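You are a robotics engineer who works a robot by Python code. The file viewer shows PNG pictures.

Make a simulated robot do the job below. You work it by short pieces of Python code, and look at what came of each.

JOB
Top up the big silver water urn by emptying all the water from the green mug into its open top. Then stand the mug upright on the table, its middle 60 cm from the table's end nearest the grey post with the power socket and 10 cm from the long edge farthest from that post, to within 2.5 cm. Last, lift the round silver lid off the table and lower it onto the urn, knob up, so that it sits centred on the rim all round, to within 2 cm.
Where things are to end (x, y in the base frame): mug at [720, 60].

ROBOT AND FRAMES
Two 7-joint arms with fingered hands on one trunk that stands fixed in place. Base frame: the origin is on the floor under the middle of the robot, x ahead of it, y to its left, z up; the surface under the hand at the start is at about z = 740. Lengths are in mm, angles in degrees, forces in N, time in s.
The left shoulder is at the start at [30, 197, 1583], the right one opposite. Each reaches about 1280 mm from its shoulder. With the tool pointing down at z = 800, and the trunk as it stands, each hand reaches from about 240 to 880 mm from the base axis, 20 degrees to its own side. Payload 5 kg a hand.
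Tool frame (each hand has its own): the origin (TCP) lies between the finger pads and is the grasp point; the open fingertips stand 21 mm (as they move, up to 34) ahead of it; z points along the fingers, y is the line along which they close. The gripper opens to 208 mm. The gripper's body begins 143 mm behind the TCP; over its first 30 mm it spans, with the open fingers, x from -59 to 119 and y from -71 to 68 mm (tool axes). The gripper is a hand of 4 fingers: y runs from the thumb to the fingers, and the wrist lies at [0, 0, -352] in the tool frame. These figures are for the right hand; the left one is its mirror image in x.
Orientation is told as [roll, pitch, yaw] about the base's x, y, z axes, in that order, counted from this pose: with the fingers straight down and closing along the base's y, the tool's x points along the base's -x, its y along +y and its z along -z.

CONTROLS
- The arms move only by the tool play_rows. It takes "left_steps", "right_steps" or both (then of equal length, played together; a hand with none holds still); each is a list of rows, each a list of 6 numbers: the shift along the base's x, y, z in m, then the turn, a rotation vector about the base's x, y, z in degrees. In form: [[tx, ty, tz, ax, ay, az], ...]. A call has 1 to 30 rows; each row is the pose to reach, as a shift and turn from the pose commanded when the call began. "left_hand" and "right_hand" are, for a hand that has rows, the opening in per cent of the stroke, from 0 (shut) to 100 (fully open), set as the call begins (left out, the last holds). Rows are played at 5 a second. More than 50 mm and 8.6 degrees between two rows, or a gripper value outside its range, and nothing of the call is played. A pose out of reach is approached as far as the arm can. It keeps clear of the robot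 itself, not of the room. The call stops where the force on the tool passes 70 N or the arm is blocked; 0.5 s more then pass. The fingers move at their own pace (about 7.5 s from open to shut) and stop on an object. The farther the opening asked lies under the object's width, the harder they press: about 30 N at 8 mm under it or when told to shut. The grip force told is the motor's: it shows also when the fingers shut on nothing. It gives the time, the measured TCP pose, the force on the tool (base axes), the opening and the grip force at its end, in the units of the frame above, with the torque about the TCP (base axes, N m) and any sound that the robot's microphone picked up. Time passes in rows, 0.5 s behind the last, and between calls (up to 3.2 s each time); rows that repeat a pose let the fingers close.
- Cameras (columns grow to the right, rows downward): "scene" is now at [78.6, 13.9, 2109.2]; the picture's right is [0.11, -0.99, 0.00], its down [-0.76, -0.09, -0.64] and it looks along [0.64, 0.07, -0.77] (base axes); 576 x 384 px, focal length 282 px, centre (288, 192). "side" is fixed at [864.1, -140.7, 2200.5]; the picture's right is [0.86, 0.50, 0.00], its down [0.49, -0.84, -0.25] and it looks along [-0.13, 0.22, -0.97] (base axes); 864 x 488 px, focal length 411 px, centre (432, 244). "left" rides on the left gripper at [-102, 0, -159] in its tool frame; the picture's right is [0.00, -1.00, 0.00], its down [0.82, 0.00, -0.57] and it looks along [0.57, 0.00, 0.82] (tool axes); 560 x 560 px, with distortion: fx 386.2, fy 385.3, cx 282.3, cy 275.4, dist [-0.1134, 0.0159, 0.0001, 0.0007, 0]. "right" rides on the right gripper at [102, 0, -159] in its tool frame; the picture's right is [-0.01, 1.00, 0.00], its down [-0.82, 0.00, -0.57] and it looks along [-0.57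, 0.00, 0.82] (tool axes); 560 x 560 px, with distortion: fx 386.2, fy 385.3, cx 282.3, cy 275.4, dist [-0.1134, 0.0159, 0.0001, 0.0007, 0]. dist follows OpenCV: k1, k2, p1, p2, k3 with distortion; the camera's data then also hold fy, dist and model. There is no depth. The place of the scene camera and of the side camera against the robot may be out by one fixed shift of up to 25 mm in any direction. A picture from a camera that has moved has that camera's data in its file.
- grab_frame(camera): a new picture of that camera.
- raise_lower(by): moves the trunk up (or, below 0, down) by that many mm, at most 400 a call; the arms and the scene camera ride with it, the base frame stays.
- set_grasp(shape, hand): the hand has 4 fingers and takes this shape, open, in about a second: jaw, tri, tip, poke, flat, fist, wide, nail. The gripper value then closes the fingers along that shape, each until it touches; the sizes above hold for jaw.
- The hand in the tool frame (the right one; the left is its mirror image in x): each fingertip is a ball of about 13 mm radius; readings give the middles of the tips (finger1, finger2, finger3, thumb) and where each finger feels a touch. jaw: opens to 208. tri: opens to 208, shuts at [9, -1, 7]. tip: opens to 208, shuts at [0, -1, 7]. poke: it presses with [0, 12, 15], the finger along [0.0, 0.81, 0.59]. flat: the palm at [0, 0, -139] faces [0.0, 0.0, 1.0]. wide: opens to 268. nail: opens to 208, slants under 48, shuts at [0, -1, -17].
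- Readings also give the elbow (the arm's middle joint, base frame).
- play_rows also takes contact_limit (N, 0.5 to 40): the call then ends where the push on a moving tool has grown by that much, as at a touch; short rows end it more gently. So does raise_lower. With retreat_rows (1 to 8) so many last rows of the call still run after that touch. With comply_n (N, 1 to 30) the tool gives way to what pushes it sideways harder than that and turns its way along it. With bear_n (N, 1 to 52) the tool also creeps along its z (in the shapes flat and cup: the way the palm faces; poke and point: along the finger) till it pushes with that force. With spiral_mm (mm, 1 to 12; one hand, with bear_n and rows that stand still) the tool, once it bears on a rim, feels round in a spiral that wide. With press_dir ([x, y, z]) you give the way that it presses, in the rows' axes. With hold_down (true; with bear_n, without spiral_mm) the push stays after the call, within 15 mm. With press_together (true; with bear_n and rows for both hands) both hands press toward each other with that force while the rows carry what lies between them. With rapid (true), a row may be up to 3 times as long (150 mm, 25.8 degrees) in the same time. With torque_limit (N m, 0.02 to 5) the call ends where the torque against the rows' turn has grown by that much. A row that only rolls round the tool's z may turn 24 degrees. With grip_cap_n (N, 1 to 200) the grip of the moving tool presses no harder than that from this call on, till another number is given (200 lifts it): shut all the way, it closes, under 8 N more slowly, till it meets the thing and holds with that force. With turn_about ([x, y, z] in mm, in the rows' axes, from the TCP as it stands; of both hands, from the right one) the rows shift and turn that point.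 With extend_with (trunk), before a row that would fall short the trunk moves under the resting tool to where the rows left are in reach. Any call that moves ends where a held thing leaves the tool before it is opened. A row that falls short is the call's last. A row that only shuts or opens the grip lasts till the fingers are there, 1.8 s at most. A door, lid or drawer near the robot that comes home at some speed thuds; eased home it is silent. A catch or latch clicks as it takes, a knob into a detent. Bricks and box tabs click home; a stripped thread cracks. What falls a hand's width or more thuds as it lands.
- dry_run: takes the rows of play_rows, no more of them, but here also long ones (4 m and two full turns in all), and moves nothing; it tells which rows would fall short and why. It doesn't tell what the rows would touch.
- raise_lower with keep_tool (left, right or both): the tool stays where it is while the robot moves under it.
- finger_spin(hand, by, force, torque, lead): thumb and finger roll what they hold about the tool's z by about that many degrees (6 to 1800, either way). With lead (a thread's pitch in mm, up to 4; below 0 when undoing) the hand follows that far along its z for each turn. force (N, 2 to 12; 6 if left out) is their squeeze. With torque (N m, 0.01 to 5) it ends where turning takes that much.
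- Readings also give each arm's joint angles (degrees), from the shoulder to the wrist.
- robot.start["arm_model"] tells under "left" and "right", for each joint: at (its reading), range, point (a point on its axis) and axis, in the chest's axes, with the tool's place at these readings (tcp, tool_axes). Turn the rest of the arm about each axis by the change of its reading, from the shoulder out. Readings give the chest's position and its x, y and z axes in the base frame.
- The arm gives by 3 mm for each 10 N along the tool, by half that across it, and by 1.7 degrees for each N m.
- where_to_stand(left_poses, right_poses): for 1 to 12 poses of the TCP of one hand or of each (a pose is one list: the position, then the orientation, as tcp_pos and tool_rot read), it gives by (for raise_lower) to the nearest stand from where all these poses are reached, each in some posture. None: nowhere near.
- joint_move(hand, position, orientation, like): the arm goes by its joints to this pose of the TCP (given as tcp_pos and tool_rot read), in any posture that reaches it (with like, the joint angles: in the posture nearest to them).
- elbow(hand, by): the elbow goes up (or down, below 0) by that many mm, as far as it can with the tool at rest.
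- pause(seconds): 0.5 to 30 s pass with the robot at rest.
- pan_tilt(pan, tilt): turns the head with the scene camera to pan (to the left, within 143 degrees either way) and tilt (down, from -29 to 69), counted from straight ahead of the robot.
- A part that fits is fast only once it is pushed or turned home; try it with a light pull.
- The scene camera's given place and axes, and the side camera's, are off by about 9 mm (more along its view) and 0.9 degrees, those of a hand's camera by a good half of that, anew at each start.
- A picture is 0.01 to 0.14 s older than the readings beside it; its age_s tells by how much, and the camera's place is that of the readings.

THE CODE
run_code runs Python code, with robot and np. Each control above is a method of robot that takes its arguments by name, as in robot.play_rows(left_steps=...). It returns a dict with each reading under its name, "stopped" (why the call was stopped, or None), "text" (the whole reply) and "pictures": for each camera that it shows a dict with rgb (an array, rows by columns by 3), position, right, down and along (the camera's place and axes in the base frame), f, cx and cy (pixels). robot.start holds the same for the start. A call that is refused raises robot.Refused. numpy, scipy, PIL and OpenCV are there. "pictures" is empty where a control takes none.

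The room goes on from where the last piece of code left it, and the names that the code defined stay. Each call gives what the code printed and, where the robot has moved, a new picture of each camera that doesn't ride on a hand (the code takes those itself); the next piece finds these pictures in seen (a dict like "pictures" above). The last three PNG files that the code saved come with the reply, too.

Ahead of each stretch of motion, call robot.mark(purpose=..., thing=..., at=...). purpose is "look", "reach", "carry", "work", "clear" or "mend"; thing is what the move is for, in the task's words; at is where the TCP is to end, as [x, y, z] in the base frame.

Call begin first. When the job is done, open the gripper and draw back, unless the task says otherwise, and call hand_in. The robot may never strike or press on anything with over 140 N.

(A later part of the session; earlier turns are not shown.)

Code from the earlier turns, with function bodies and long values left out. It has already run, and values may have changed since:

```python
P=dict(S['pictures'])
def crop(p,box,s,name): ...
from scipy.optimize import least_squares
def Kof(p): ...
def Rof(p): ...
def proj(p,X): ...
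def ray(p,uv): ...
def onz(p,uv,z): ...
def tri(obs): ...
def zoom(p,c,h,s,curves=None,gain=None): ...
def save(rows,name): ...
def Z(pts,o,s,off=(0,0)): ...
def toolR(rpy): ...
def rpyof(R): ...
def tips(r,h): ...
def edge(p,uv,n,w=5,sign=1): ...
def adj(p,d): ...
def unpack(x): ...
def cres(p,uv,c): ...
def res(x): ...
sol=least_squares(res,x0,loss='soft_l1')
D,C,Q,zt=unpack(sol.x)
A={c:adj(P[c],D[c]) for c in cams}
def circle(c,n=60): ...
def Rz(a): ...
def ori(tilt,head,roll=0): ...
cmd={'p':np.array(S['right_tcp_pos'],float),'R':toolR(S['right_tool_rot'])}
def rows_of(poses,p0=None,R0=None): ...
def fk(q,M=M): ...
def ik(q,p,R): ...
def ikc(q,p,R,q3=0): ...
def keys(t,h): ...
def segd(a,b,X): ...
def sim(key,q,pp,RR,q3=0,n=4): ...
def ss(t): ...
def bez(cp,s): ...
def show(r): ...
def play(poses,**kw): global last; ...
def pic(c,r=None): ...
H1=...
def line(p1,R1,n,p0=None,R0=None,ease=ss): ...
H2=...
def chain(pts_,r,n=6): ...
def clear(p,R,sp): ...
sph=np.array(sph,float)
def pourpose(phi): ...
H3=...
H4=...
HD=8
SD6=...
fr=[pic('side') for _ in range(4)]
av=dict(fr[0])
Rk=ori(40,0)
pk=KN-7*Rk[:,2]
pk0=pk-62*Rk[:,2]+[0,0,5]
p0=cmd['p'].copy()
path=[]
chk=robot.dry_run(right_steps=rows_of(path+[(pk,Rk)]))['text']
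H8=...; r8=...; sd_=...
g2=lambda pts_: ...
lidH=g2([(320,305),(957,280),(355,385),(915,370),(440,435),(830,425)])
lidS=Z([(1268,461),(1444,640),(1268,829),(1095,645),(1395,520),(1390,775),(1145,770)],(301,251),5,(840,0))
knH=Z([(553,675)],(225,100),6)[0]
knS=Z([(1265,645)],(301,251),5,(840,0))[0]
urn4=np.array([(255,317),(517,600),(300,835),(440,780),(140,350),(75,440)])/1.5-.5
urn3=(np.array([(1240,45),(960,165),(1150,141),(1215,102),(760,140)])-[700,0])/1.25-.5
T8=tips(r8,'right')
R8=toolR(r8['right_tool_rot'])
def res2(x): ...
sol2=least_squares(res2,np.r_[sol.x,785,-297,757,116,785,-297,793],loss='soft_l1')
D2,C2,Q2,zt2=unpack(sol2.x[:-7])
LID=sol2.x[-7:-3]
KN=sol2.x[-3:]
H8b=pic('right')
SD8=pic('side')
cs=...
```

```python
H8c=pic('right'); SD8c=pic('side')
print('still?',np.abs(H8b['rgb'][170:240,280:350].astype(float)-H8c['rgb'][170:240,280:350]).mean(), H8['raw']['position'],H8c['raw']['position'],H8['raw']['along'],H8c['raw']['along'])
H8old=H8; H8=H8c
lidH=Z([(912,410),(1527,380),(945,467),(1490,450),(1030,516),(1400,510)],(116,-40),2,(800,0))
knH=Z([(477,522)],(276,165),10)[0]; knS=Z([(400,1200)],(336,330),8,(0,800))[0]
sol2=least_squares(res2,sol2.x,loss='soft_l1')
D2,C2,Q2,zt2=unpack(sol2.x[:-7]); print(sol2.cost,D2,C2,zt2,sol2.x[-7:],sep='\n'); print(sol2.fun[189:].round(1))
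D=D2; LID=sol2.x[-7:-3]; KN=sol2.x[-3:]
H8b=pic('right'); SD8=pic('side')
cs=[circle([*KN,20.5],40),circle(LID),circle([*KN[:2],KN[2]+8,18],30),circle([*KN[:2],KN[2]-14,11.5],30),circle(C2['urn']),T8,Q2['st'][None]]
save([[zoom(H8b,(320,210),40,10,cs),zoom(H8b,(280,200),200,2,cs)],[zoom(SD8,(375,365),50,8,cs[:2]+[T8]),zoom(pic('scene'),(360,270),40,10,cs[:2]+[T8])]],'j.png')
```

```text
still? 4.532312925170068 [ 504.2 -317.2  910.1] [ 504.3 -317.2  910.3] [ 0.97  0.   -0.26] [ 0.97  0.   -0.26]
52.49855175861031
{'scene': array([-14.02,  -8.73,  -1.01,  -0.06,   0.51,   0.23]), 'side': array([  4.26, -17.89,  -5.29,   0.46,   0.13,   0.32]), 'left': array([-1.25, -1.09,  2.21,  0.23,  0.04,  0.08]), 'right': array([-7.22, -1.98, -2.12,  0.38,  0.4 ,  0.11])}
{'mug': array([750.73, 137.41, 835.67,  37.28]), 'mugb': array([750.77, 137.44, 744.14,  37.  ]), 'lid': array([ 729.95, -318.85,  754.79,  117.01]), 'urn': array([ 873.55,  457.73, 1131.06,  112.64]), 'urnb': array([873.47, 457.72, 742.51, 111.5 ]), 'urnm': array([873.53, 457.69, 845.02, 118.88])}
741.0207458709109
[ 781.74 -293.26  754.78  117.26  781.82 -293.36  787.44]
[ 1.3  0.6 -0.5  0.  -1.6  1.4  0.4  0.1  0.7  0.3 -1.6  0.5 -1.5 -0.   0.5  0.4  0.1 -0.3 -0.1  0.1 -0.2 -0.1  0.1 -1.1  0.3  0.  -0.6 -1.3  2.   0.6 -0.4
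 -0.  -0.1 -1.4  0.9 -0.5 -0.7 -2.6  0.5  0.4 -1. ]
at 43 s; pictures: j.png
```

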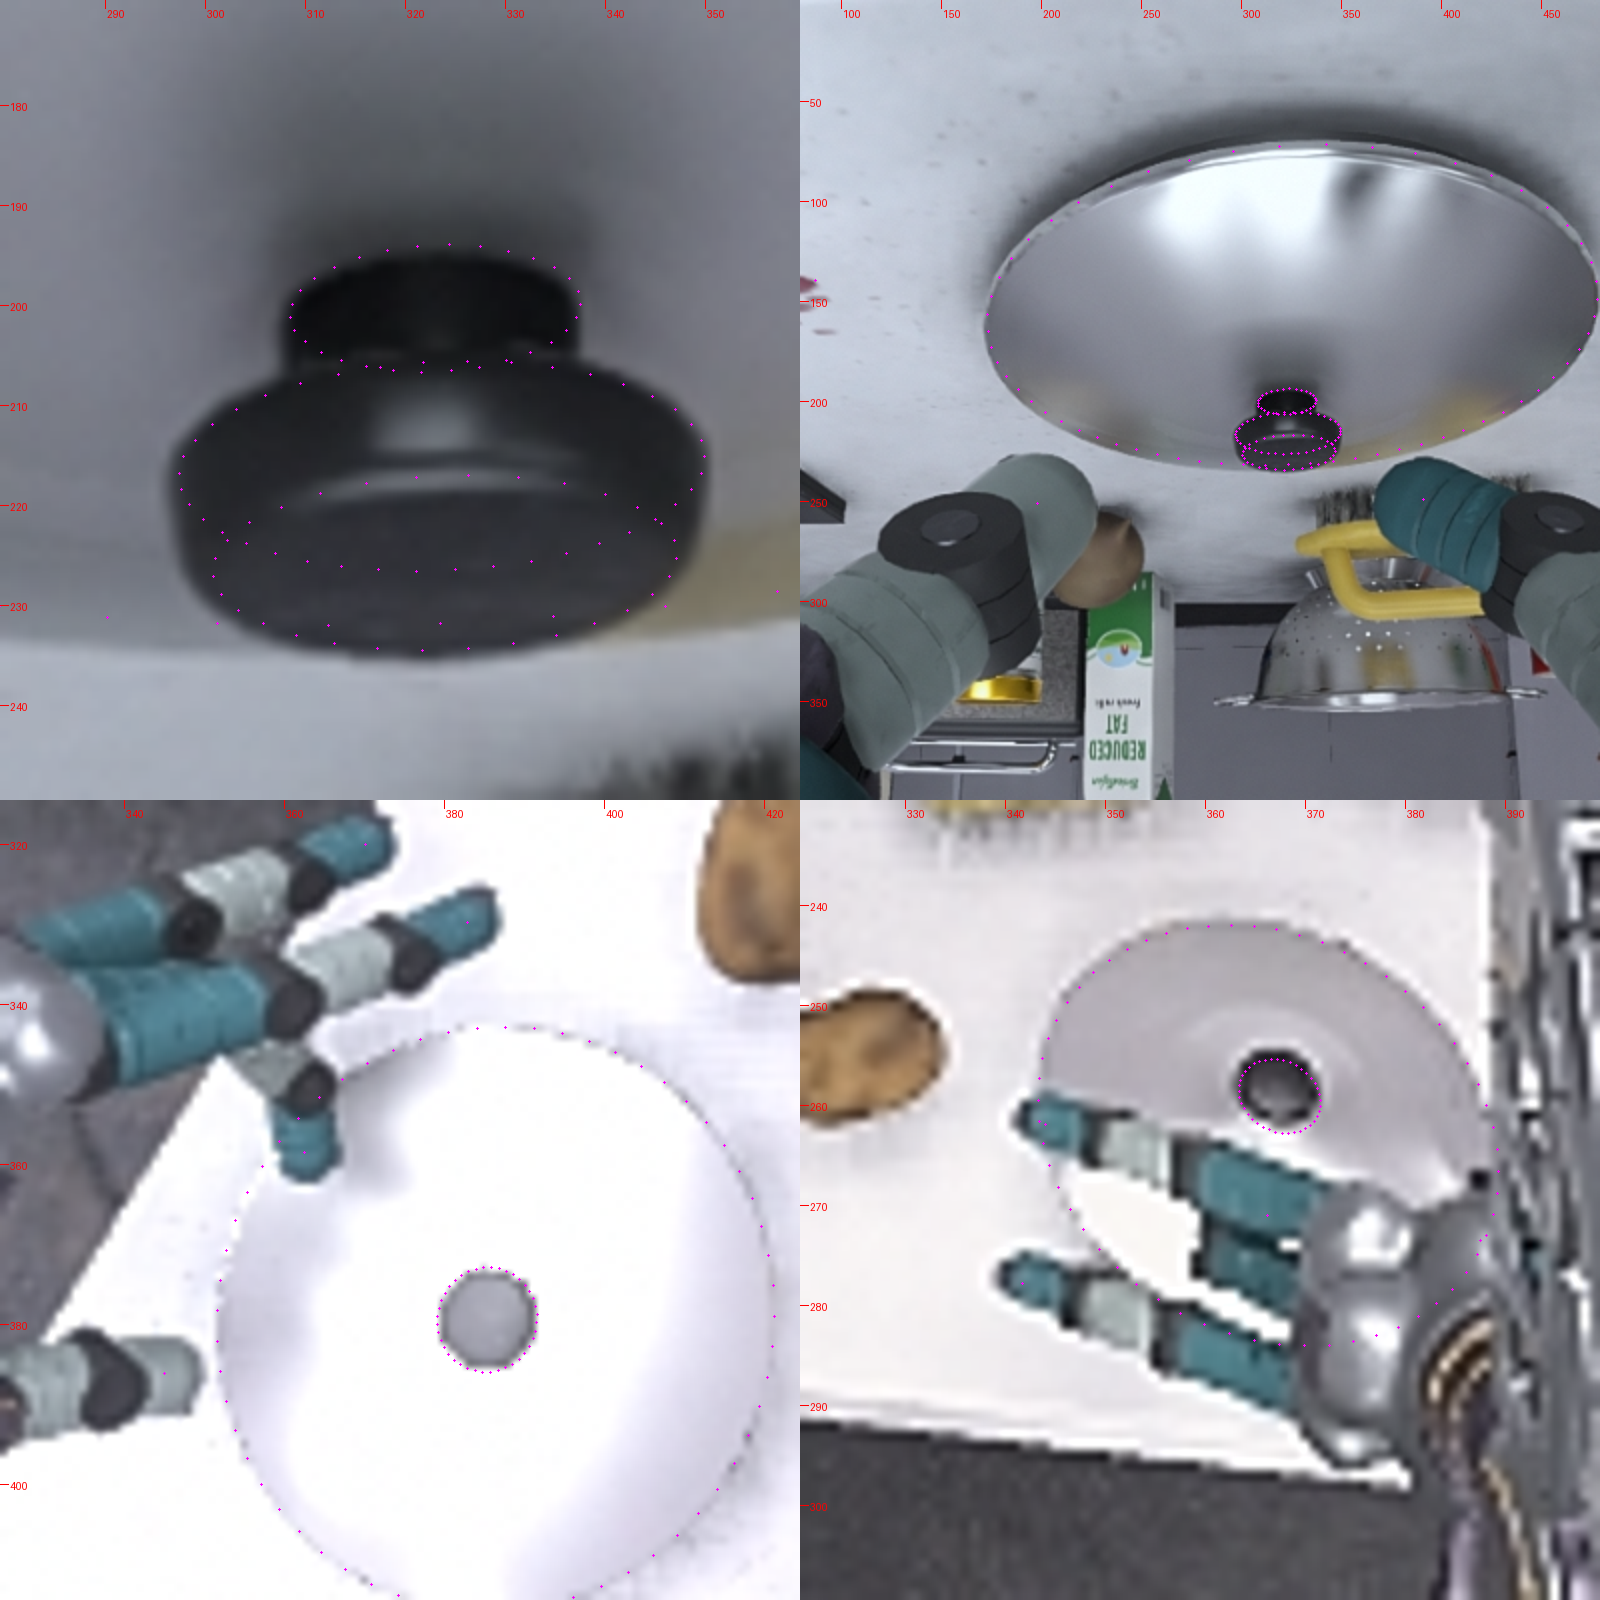

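```python
pk=np.array([777.5,-293.3,790.5]); p0=cmd['p'].copy()
path=[(bez([p0,(730,-293,850),(768,-293.3,828),pk+[-1,0,8]],ss(t)),Rk) for t in np.linspace(0,1,10)[1:]]
robot.mark(purpose='reach',thing='round silver lid',at=pk.tolist())
r=play(path,right_hand=28); print(r['right_tcp_pos'],r['right_force'],r['stopped'])
if r['stopped'] is None:
    r=play(line(pk,Rk,3,ease=lambda t:t),contact_limit=3.0)
show(r); r9=r
H9=pic('right'); SD9=pic('side'); T9=tips(r,'right'); print(T9)
cs=[circle([*KN,20.5],40),circle(LID),T9]
save([[zoom(H9,(297,240),110,4,cs),zoom(SD9,(385,370),55,8,cs)]],'k.png')
```

```text
[775.1, -294.3, 799.7] [-0.9, 0.8, -0.3] None
clock: 47.0
right_tcp_pos: [776.1, -293.6, 794.7]
right_tool_rot: [0.2, -40.1, 0.2]
right_force: [0.5, -0.5, -1.0]
right_moment: [0.02, -0.01, -0.01]
right_opening: 58.1
right_finger_force: 0.2
right_shape: tip
right_fingertips: [[37.0, 163.6, -20.6], [0.2, 42.2, 7.9], [-37.2, 164.3, -20.3], [0.5, -43.5, 6.1]]
right_joint angles: [1.6, 94.5, -32.2, 85.4, -13.1, -41.8, -71.5]
right_elbow: [503.3, -203.7, 1498.7]
right joints allow a turn about the tool's z of: [360.0, -140.0]
trunk travel left (down, up): [-435.0, 55.0]
chest position: [5.3, 2.3, 1581.8]
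stopped in row 3 (right hand): the force on the tool changed by as much as was asked; the commanded pose now lies on the row's line, as far along as the tool got 
stopped: stopped in row 3 (right hand): the force on the tool changed by as much as was asked; the commanded pose now lies on the row's line, as far along as the tool got
[[ 733.59 -130.22  787.06]
 [ 780.79 -251.36  788.64]
 [ 790.54 -129.32  834.63]
 [ 779.9  -337.07  789.6 ]]
at 47 s; pictures: scene, side, k.png
```

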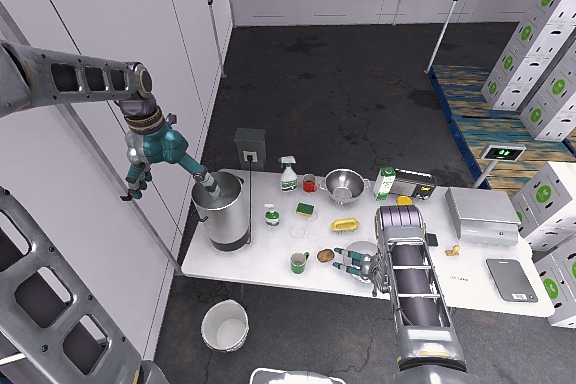

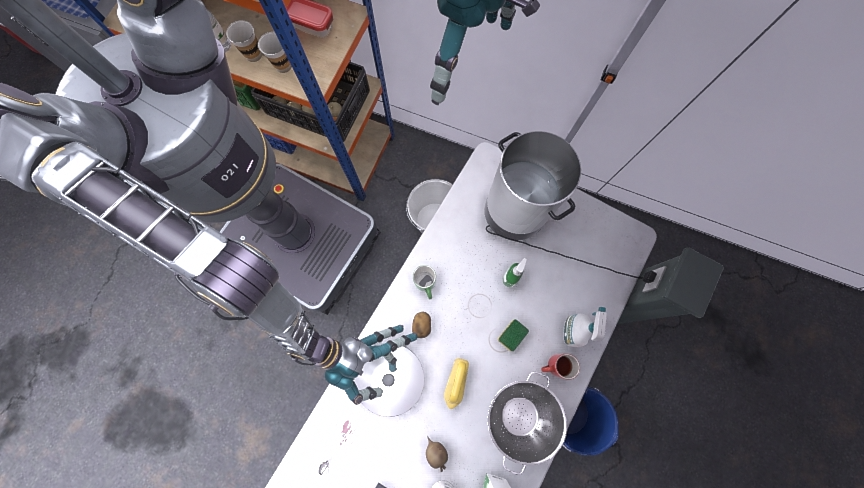

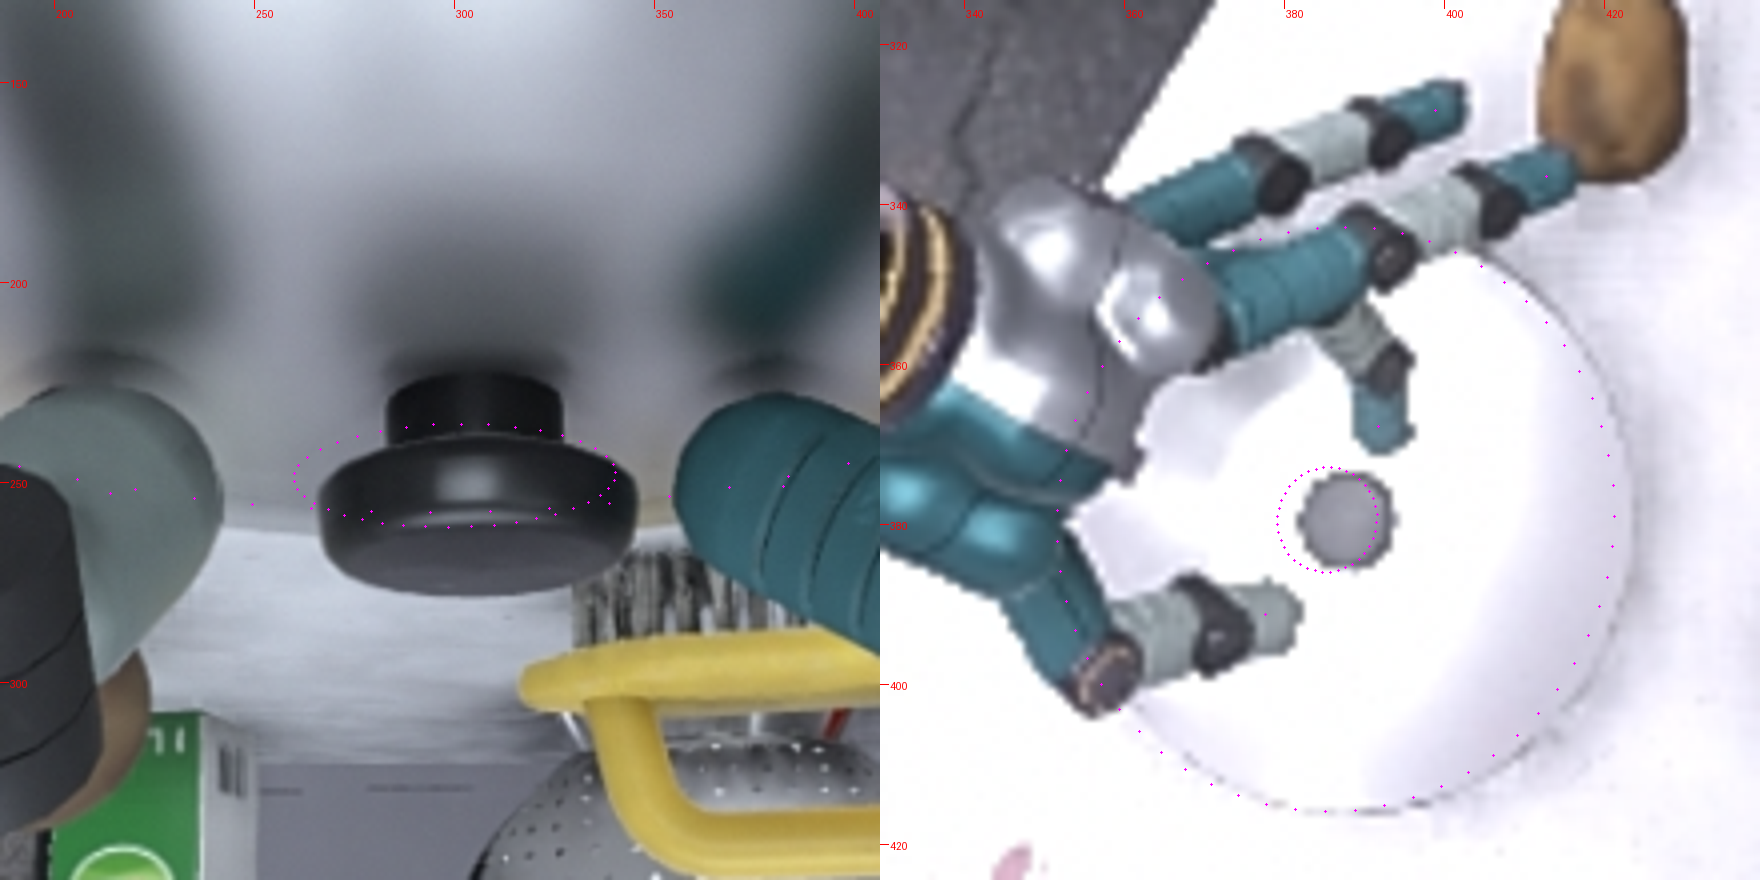

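```python
H9b=pic('right'); SD9b=pic('side')
def knob_side(p,c):
    g=p['rgb'].astype(float).mean(2); x0,y0=int(c[0])-9,int(c[1])-9; w=g[y0:y0+19,x0:x0+19]
    yy,xx=np.mgrid[y0:y0+19,x0:x0+19]; m=np.clip((250-w)/70,0,1)*(np.hypot(xx-c[0],yy-c[1])<7.6)
    return np.array([(m*xx).sum(),(m*yy).sum()])/m.sum()
print(knob_side(SD8,(385.3,379.5)),knob_side(SD9,(387.8,379.5)),knob_side(SD9b,(387.8,379.5)))
k=knob_side(SD9b,(387.8,379.5)); kh=Z([(479,508)],(187,130),4)[0]
K2,e=tri([(SD9b,k),(H9b,kh)]); print(K2,e)
print('tips from side',onz(SD9b,Z([(1382,426),(1273,615)],(330,315),8,(880,0)),789))
cs=[circle([*K2,20.5],40)]
save([[zoom(H9b,(297,240),110,4,cs),zoom(SD9b,(385,380),22,20,cs+[T9])]],'l.png')
```

```text
[385.54 379.44] [388.01 379.61] [388.01 379.61]
[ 789.55 -289.53  788.59] [array([-0. ,  0.1]), array([ 0.5, -0.1])]
tips from side [[ 781.81 -250.38  789.  ]
 [ 782.55 -335.85  789.  ]]
at 47 s; pictures: l.png
```

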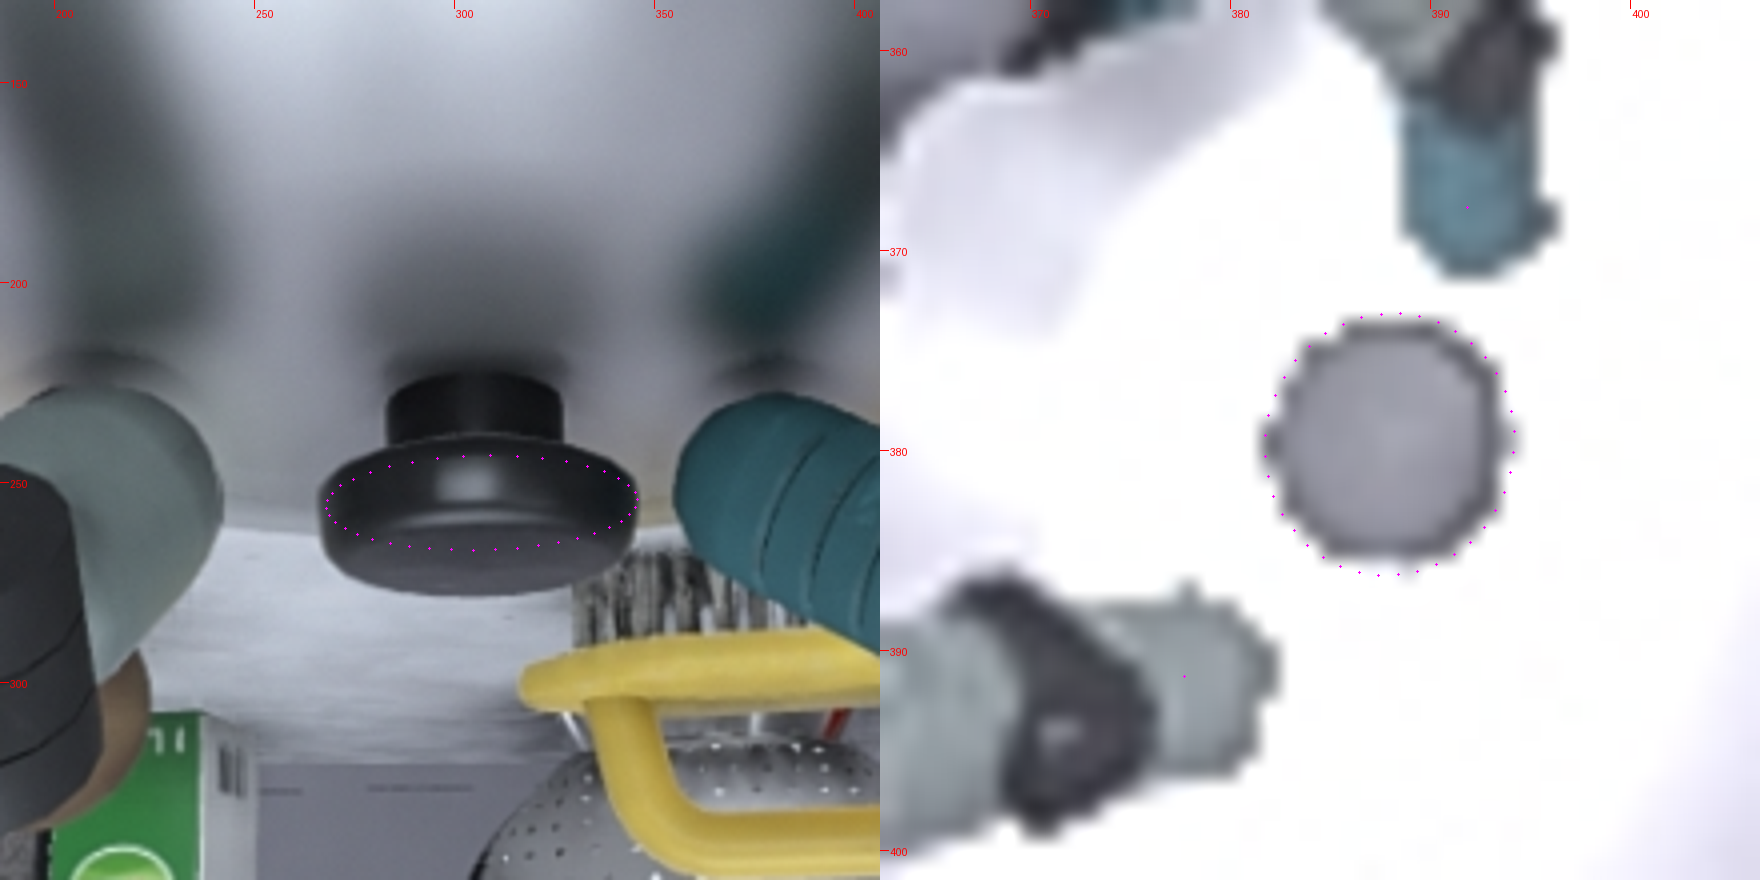

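```python
cmd['p']=np.array([777,-293.3,794.]); cmd['R']=Rk.copy()
pk=cmd['p']+[8,3.8,-0.5]
robot.mark(purpose='reach',thing='round silver lid',at=pk.tolist())
r=play(line(pk,Rk,2)); print(r['right_tcp_pos'],r['right_force'],r['stopped'],tips(r,'right')[[1,3]])
s_=pic('side'); k2=knob_side(s_,(387.8,379.5)); print(k2)
if np.linalg.norm(k2-k)<.6:
    r=play([(pk,Rk)],right_hand=0); show(r)
r10=r; H10=pic('right'); SD10=pic('side'); T10=tips(r,'right'); print(T10)
cs=[circle([*K2,20.5],40),T10]
save([[zoom(H10,(297,240),110,4,cs),zoom(SD10,(385,380),22,20,cs)]],'m.png')
```

```text
[784.1, -290.4, 795.0] [0.0, -0.7, 1.4] None [[ 788.86 -248.18  788.8 ]
 [ 787.77 -333.89  789.99]]
[387.99 379.63]
clock: 49.7
right_tcp_pos: [784.5, -290.3, 794.9]
right_tool_rot: [-0.3, -40.1, 0.4]
right_force: [1.1, -0.6, 2.7]
right_mean force: [0.18, -0.99, 3.06]
right_moment: [-0.22, -0.04, 0.0]
right_opening: 38.5
right_finger_force: 29.6
right_shape: tip
right_fingertips: [[37.8, 141.7, -2.5], [-0.6, 31.3, 7.9], [-37.0, 141.6, -3.2], [0.1, -33.2, 5.1]]
right_touch: [-, [0.7, 21.9, 8.1], -, [1.1, -24.7, 8.8]]
right_joint angles: [1.1, 94.8, -32.2, 84.4, -12.5, -40.8, -71.6]
right_elbow: [501.2, -202.3, 1499.9]
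right joints allow a turn about the tool's z of: [360.0, -140.0]
trunk travel left (down, up): [-435.0, 55.0]
chest position: [4.9, 2.4, 1581.9] 
stopped: None
[[ 753.46 -148.8   771.9 ]
 [ 789.93 -259.    789.12]
 [ 810.23 -148.5   820.61]
 [ 787.83 -323.5   791.07]]
at 50 s; pictures: scene, side, m.png
```

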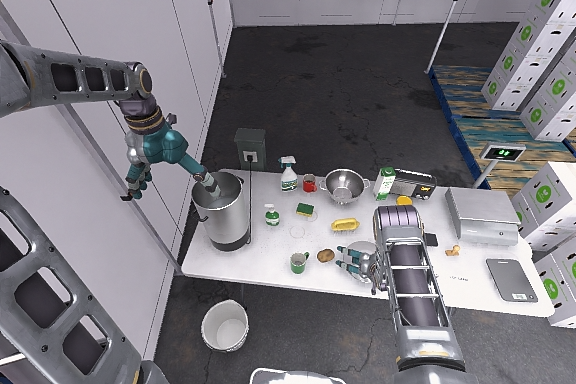

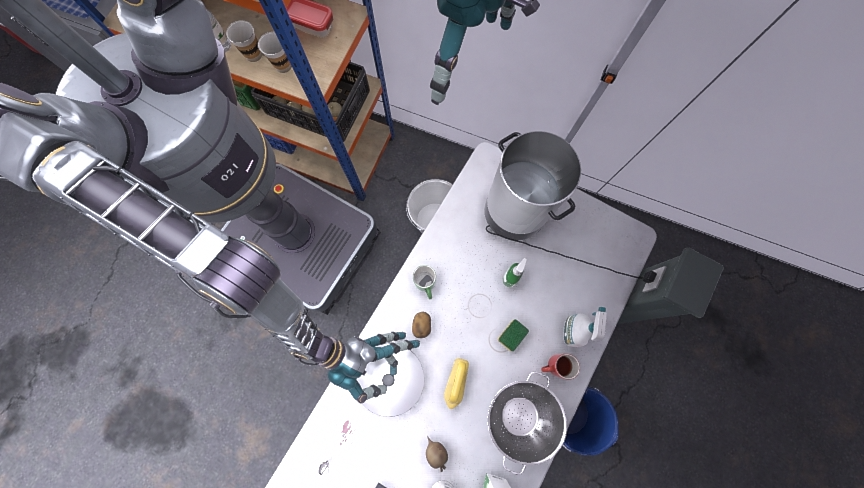

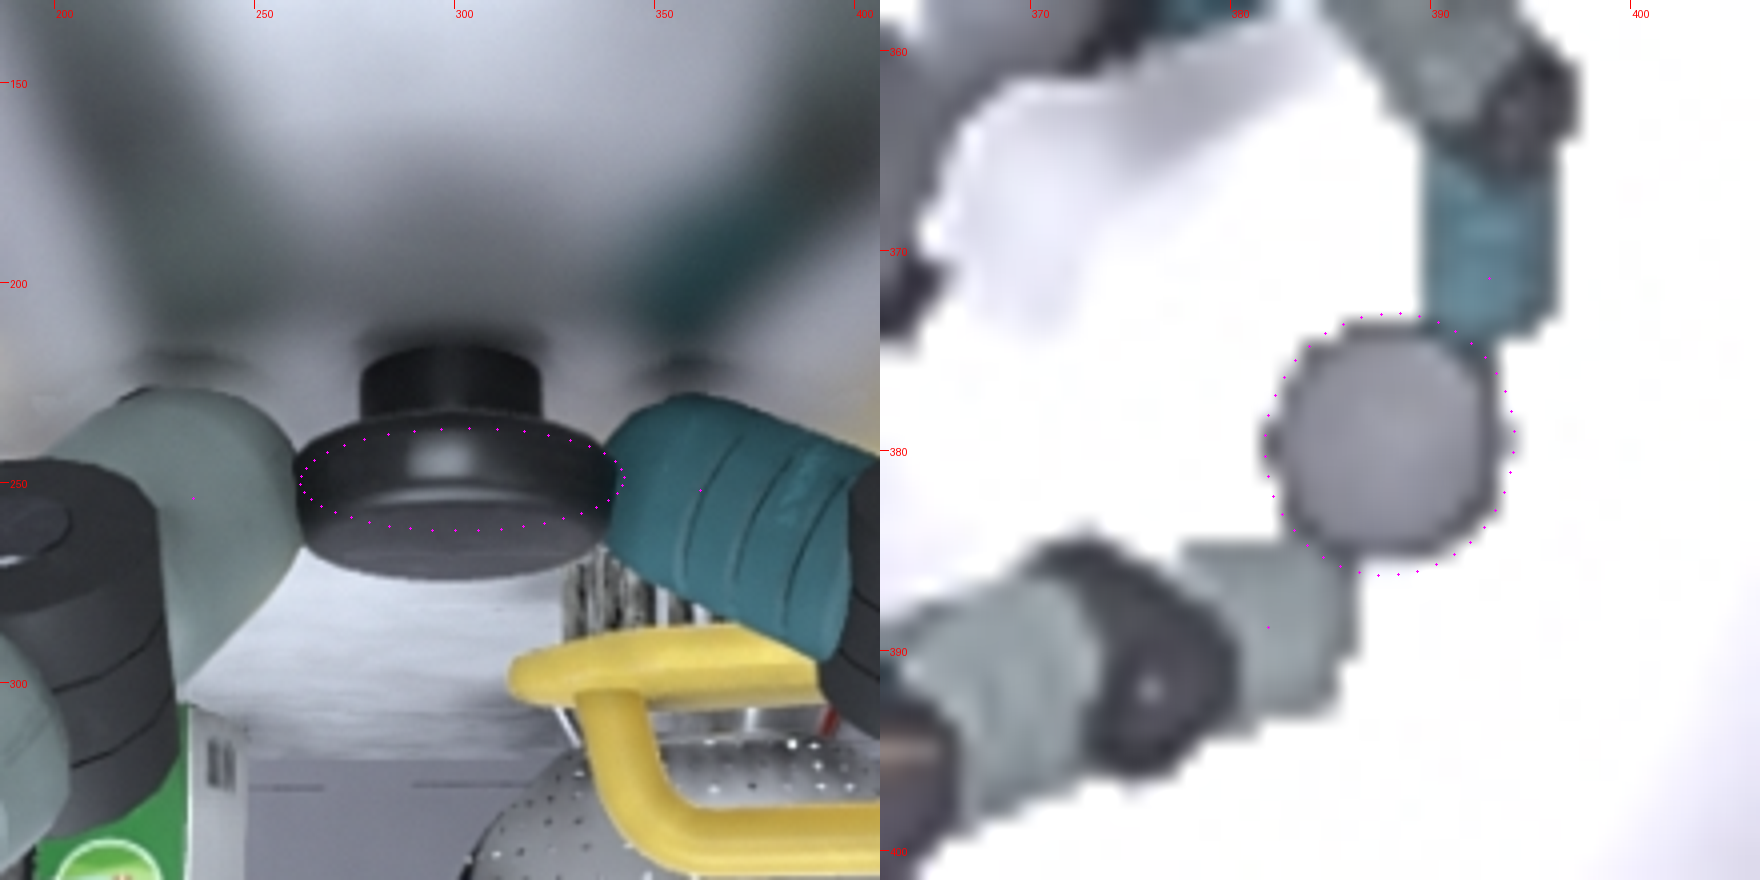

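```python
pK=np.array(r10['right_tcp_pos']); URN=C2['urn'][:3].copy()
kn_t=(np.array([789.3,-290.3,788.6])-pK)@Rk; lid_t=(np.array([789.3,-290.3,755.])-pK)@Rk
HU=58; Ru=ori(40,HU); pu=URN+[0,0,2]-Ru@lid_t; print(pu)
robot.mark(purpose='carry',thing='round silver lid',at=pu.tolist())
r=play(line(pk+[0,0,40],Rk,5)); show(r); r11=r
H11=pic('right'); SD11=pic('side')
save([[zoom(H10,(290,200),200,2),zoom(H11,(290,200),200,2)],[zoom(H10,(297,245),80,5),zoom(H11,(297,245),80,5)]],'n.png')
```

```text
[ 871.01  453.66 1172.96]
clock: 51.2
right_tcp_pos: [785.8, -291.1, 832.1]
right_tool_rot: [0.1, -39.9, 0.1]
right_force: [0.3, 0.3, -3.1]
right_moment: [0.0, 0.01, -0.05]
right_opening: 37.6
right_finger_force: 29.8
right_shape: tip
right_fingertips: [[36.7, 124.8, 4.9], [-0.6, 31.3, 7.9], [-37.0, 124.2, 7.0], [0.1, -33.2, 5.1]]
right_touch: [-, [-0.1, 20.8, 8.0], -, [0.7, -22.7, 6.6]]
right_joint angles: [-0.6, 90.4, -32.2, 89.7, -13.9, -41.5, -71.1]
right_elbow: [506.9, -199.2, 1538.9]
right joints allow a turn about the tool's z of: [360.0, -150.0]
trunk travel left (down, up): [-435.0, 55.0]
chest position: [5.3, 2.2, 1581.8] 
stopped: None
at 51 s; pictures: scene, side, n.png
```

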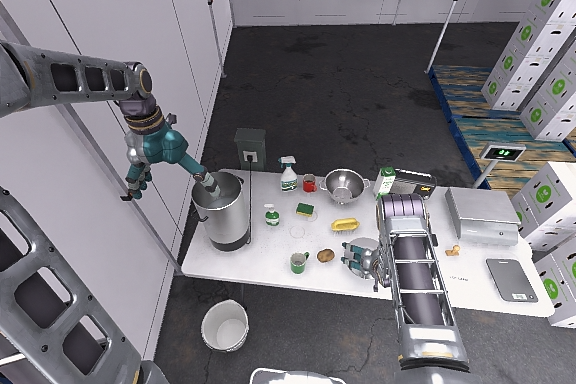

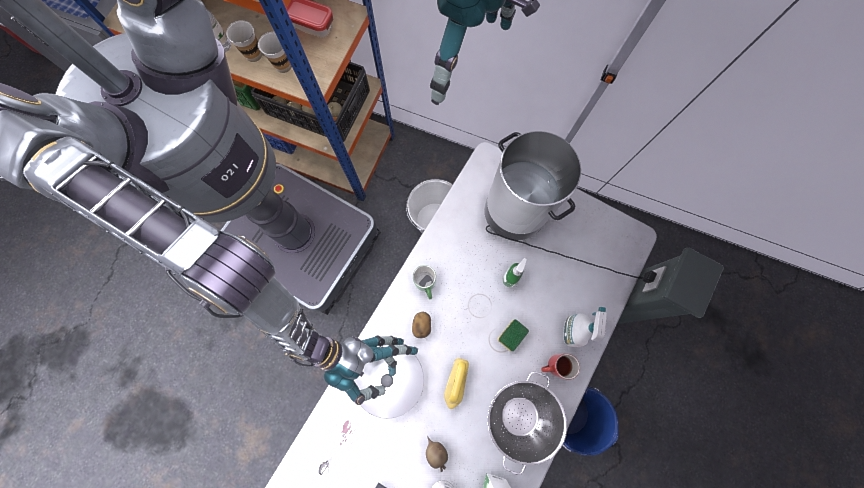

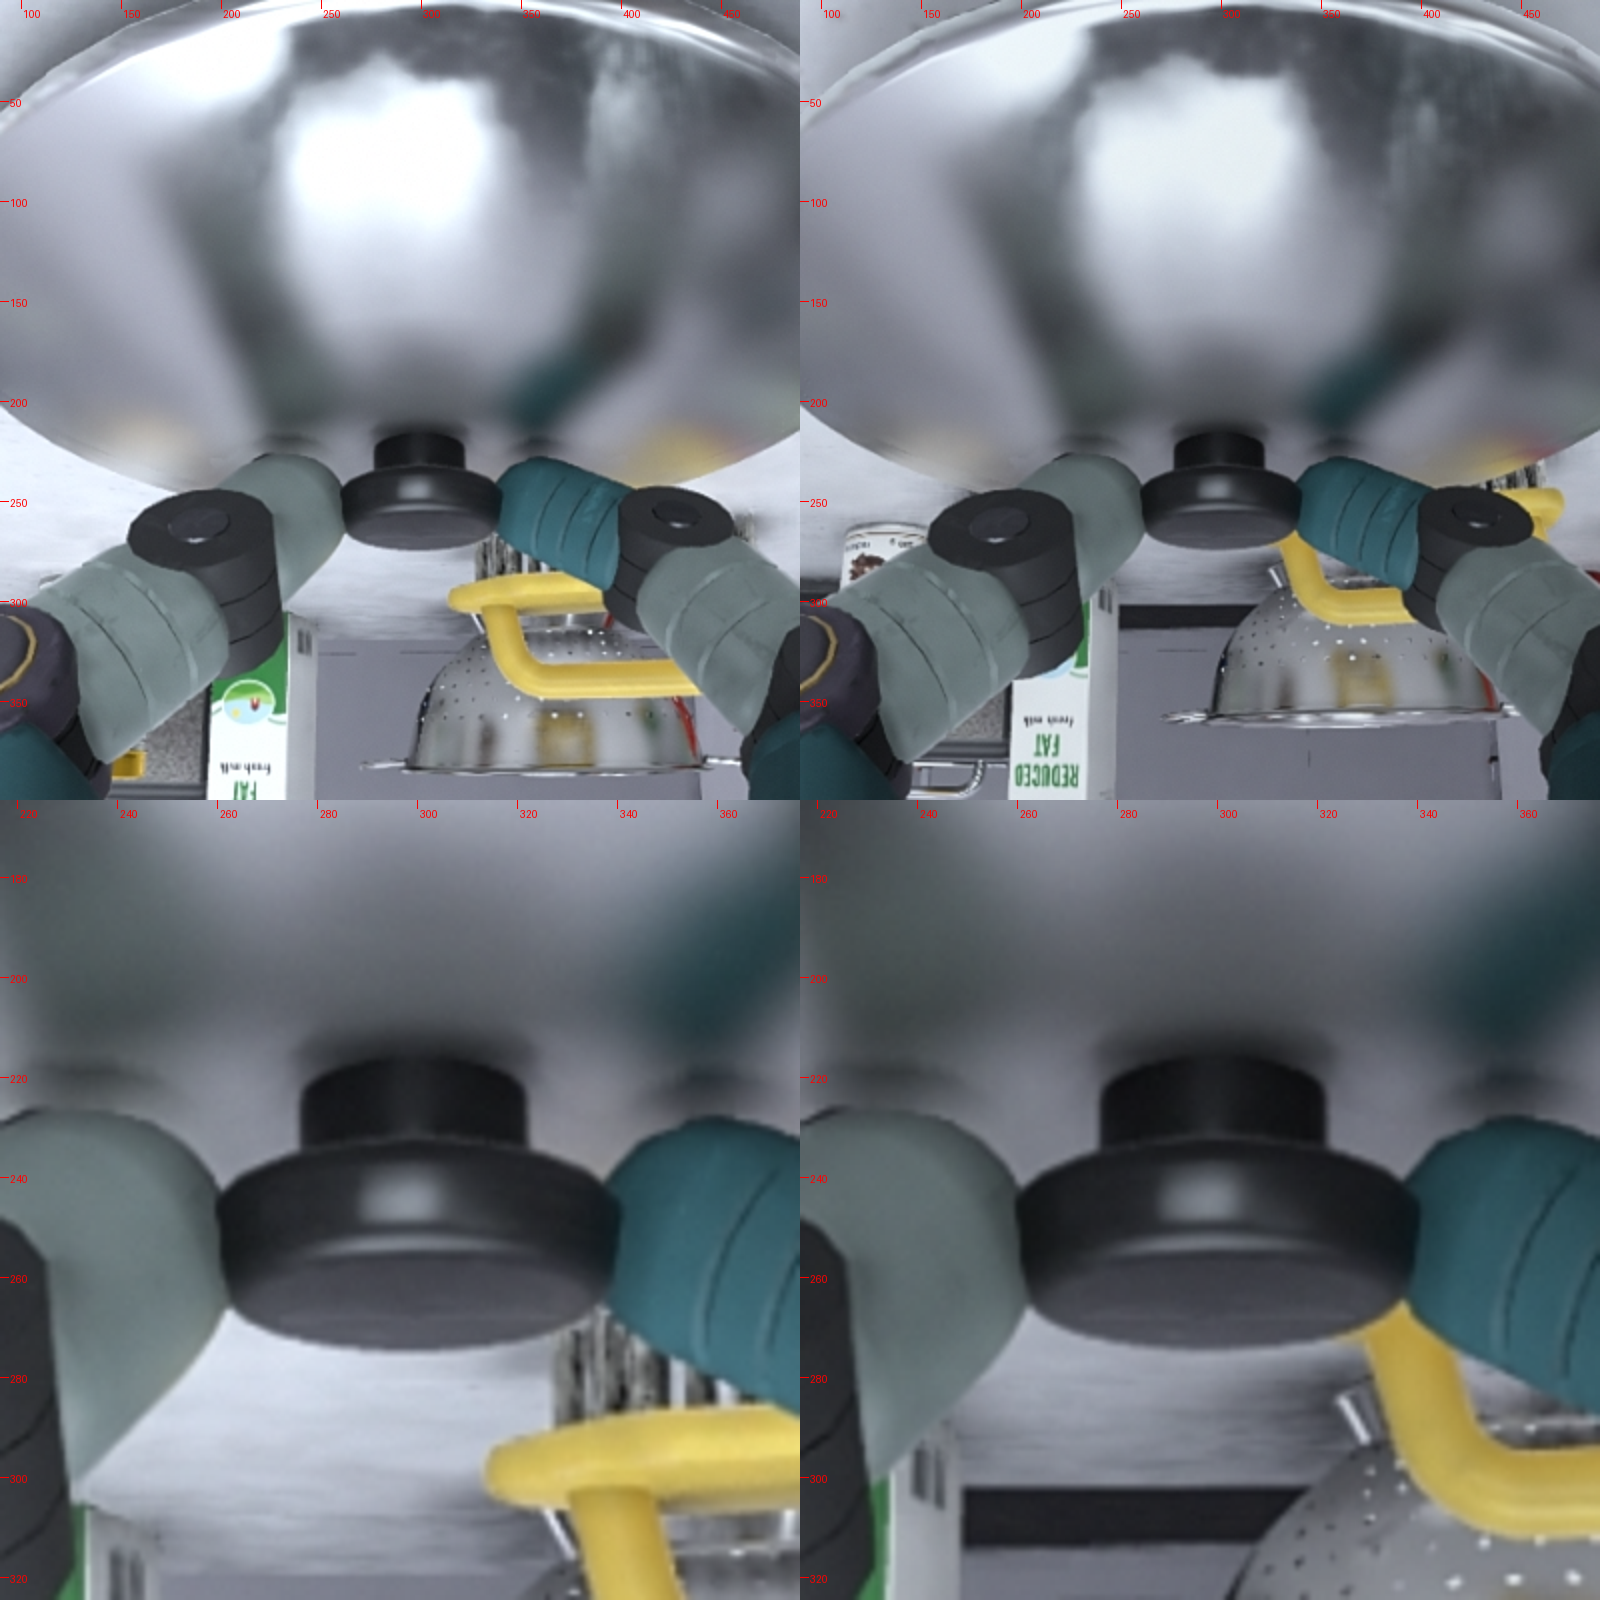

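```python
print(tips(r11,'right'))
for i in range(3):
    g=robot.grab_frame(camera='side'); print({k:v for k,v in g.items() if k!='pictures'})
    print(robot.dry_run(right_steps=[[0,0,0,0,0,0]])['text'])
SD11b=pic('side')
save([[zoom(SD11,(400,350),30,12,[tips(r11,'right')]),zoom(SD11b,(400,350),30,12,[tips(r11,'right')])]],'o.png')
```

```text
[[ 760.43 -166.34  804.97]
 [ 791.24 -259.78  826.47]
 [ 818.32 -166.83  850.63]
 [ 789.09 -324.29  828.08]]
{'stopped': None, 'text': 'taken', 'taken': ''}
every row is in reach
right fingertips at the last pose, as now bent (base frame): [[760.0, -167.0, 805.0], [790.0, -260.0, 827.0], [817.0, -167.0, 852.0], [788.0, -324.0, 829.0]]
{'stopped': None, 'text': 'taken', 'taken': ''}
every row is in reach
right fingertips at the last pose, as now bent (base frame): [[760.0, -167.0, 805.0], [790.0, -260.0, 827.0], [817.0, -167.0, 852.0], [788.0, -324.0, 829.0]]
{'stopped': None, 'text': 'taken', 'taken': ''}
every row is in reach
right fingertips at the last pose, as now bent (base frame): [[760.0, -167.0, 805.0], [790.0, -260.0, 827.0], [817.0, -167.0, 852.0], [788.0, -324.0, 829.0]]
at 51 s; pictures: scene, side, o.png
```

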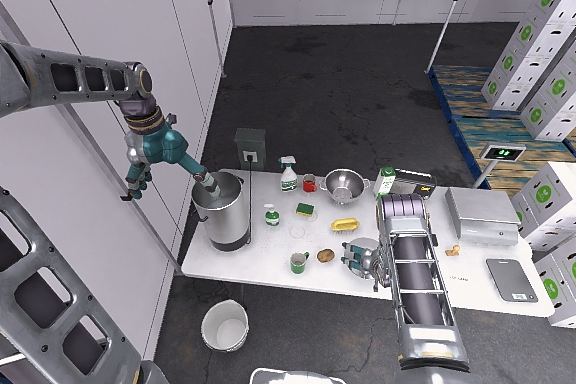

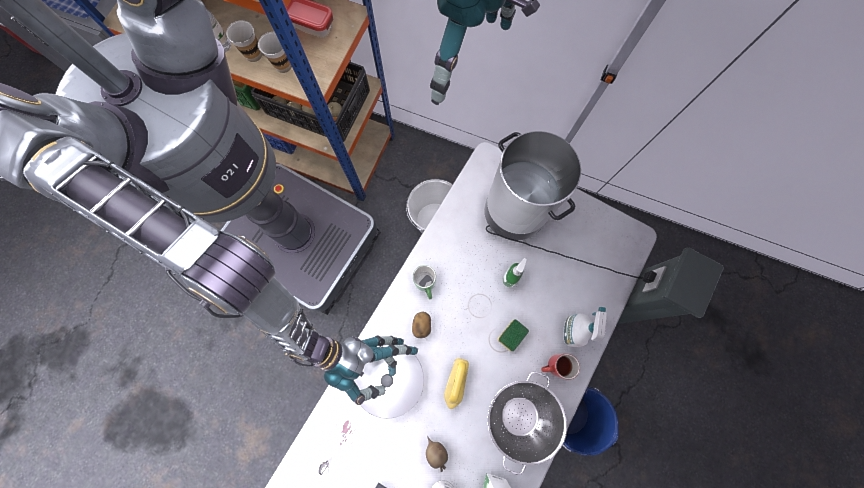

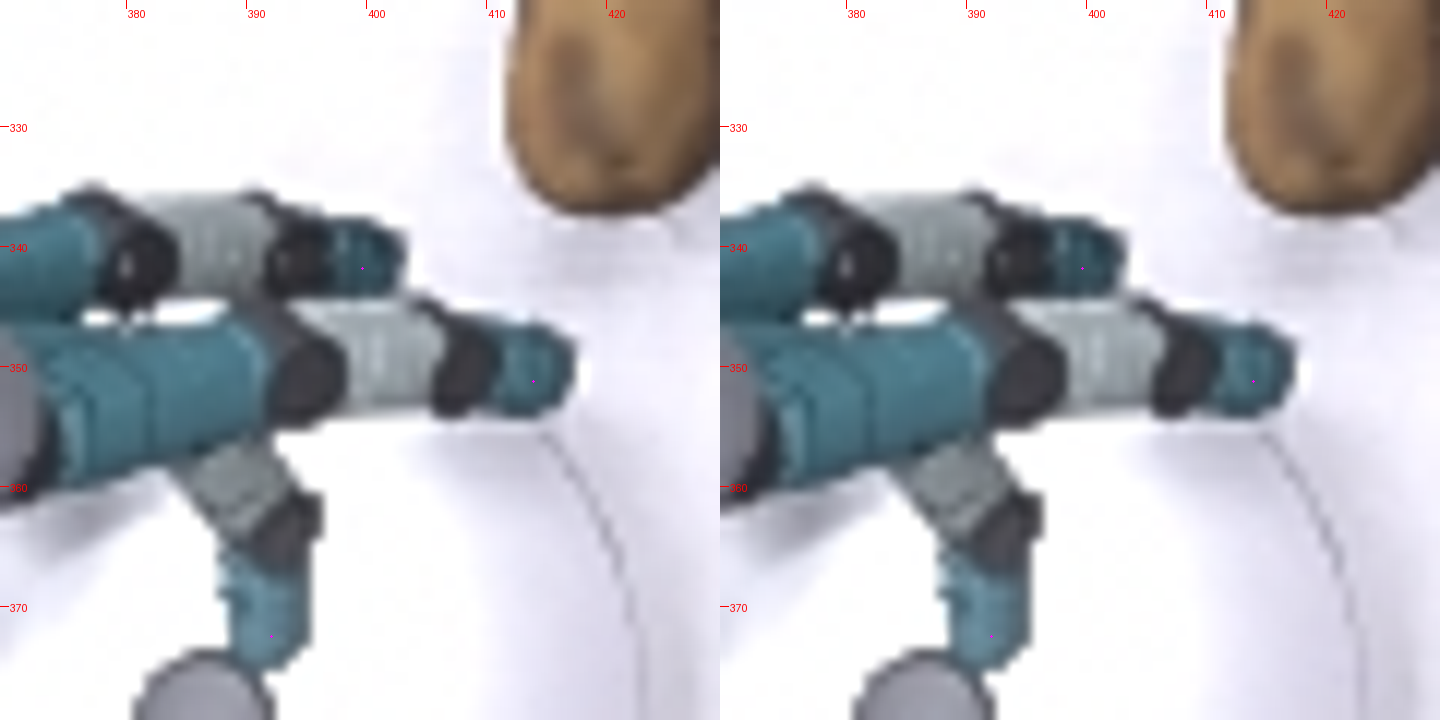

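```python
p0=cmd['p'].copy(); ph=pu+[0,0,30]; path=[]
for t in np.linspace(0,1,31)[1:]:
    s=ss(t); path.append((bez([p0,p0+[0,0,230],(800,-60,1260),(845,300,1260),ph+[0,0,40],ph],s),ori(40,HU*ss(np.clip((s-.03)/.9,0,1)))))
# even out the speed along the curve
sg=np.linspace(0,1,400); cpts=[p0,p0+[0,0,200],(800,-60,1260),(845,300,1260),ph+[0,0,40],ph]
cv=np.array([bez(cpts,s) for s in sg]); al=np.r_[0,np.cumsum(np.linalg.norm(np.diff(cv,axis=0),axis=1))]
v=np.minimum(1,np.minimum((np.arange(30)+.5)/7,(29.5-np.arange(30))/9)); v=ss(v)*.5+v*.5; sv=np.interp(np.cumsum(v)/v.sum()*al[-1],al,sg)
path=[(bez(cpts,s),ori(40,HU*ss(np.clip((s-.03)/.85,0,1)))) for s in sv]
lsp=np.c_[(circle([789.3,-290.3,740,117],48)-pK)@Rk,np.zeros(48)]
LS=np.vstack([sph,lsp,[[37,125,5,14],[-37,125,5,14],[-37,105,-70,18]]])
cc=np.array([clear(p,R,LS) for p,R in path]); print(al[-1],np.linalg.norm(np.diff([p for p,R in path],axis=0),axis=1).max()); print(cc.round().T)
chk=robot.dry_run(right_steps=rows_of(path[1:]+[(pu-[0,0,10],Ru)]))['text']; print(chk)
sim(path[5::6]+[(pu,Ru)],np.array(r11['right_joint angles']),p0,Rk,q3=-15)
r=robot.pause(seconds=0.5); print(r['right_fingertips'],r.get('right_touch'),r['right_opening'])
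if chk.startswith('every') and r['right_fingertips'][0][1]>122.5 and cc[:,1].min()>40 and cc[:,0].min()>12 and np.linalg.norm(np.diff([p for p,R in path],axis=0),axis=1).max()<50:
    robot.mark(purpose='carry',thing='round silver lid',at=pu.tolist())
    r=play(path); show(r); r12=r
    H12=pic('right'); SD12=pic('side'); SC12=pic('scene')
    pn,Rn=np.array(r['right_tcp_pos']),toolR(r['right_tool_rot']); lc=pn+Rn@lid_t; print(lc)
    cs=[circle([*lc,117.2]),circle(C2['urn'],30)]
    save([[zoom(H11,(280,280),280,1.25),zoom(H12,(280,280),280,1.25,cs)],[zoom(SD12,(535,175),50,7,cs),zoom(SC12,(218,195),35,10,cs)]],'p.png')
```

```text
947.4067801683747 43.060444451411364
[[495. 495. 494. 490. 483. 470. 450. 425. 396. 365. 332. 298. 264. 232. 201. 162. 123.  84.  53.  45.  49.  51.  50.  48.  43.  37.  30.  23.  18.  17.]
 [633. 629. 622. 609. 592. 571. 546. 519. 492. 465. 429. 390. 352. 315. 280. 248. 219. 194. 169. 144. 124. 111. 105. 106. 101.  93.  89.  88.  88.  87.]]
every row is in reach
right fingertips at the last pose, as now bent (base frame): [[752.0, 498.0, 1135.0], [847.0, 473.0, 1157.0], [783.0, 546.0, 1182.0], [900.0, 438.0, 1159.0]]
[ 787. -265.  939.] [  8.  74. -15. 101.  -7. -37. -98.] 0.0 elbow [ 496. -298. 1647.] wrist [ 560. -270. 1209.] dL 612
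[ 803.  -92. 1123.] [-10.  58. -15. 112.  -7. -27. -99.] 0.0 elbow [ 453. -214. 1812.] wrist [ 585. -155. 1393.] dL 476
[ 829.  146. 1217.] [-26.  58. -15. 100. -41. -11. -69.] 0.0 elbow [ 420. -106. 1849.] wrist [ 649.    9. 1486.] dL 288
[ 860.  384. 1234.] [ -34.   73.  -15.   68.   50.   19. -162.] 0.0 elbow [ 426.   10. 1762.] wrist [ 734.  196. 1503.] dL 173
[ 871.  454. 1203.] [ -35.   83.  -15.   53.   40.   23. -149.] 0.0 elbow [ 429.   49. 1691.] wrist [ 751.  262. 1473.] dL 133
[ 871.  454. 1173.] [ -35.   86.  -15.   52.   42.   22. -151.] 0.0 elbow [ 432.   52. 1669.] wrist [ 751.  262. 1443.] dL 130
[[36.7, 124.8, 4.9], [-0.6, 31.3, 7.9], [-37.0, 124.2, 7.0], [0.1, -33.2, 5.1]] [None, [-0.3, 21.4, 7.7], None, [1.3, -22.2, 7.2]] 37.6
clock: 58.6
right_tcp_pos: [871.1, 453.3, 1201.3]
right_tool_rot: [0.1, -39.9, 57.8]
right_force: [0.4, 0.0, -2.5]
right_moment: [0.01, -0.04, 0.0]
right_opening: 37.9
right_finger_force: 30.4
right_shape: tip
right_fingertips: [[36.7, 124.8, 4.9], [-0.6, 31.3, 7.9], [-37.0, 124.2, 7.0], [0.1, -33.2, 5.1]]
right_touch: [-, [0.3, 21.6, 7.8], -, [0.5, -22.3, 5.9]]
right_joint angles: [-16.1, 83.5, 27.3, 56.0, -48.9, 23.7, -95.6]
right_elbow: [486.0, -58.9, 1651.6]
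right joints allow a turn about the tool's z of: [330.0, -80.0]
trunk travel left (down, up): [-435.0, 55.0]
chest position: [6.8, 5.2, 1581.3] 
stopped: None
[ 873.57  457.33 1161.39]
at 59 s; pictures: scene, side, p.png
```

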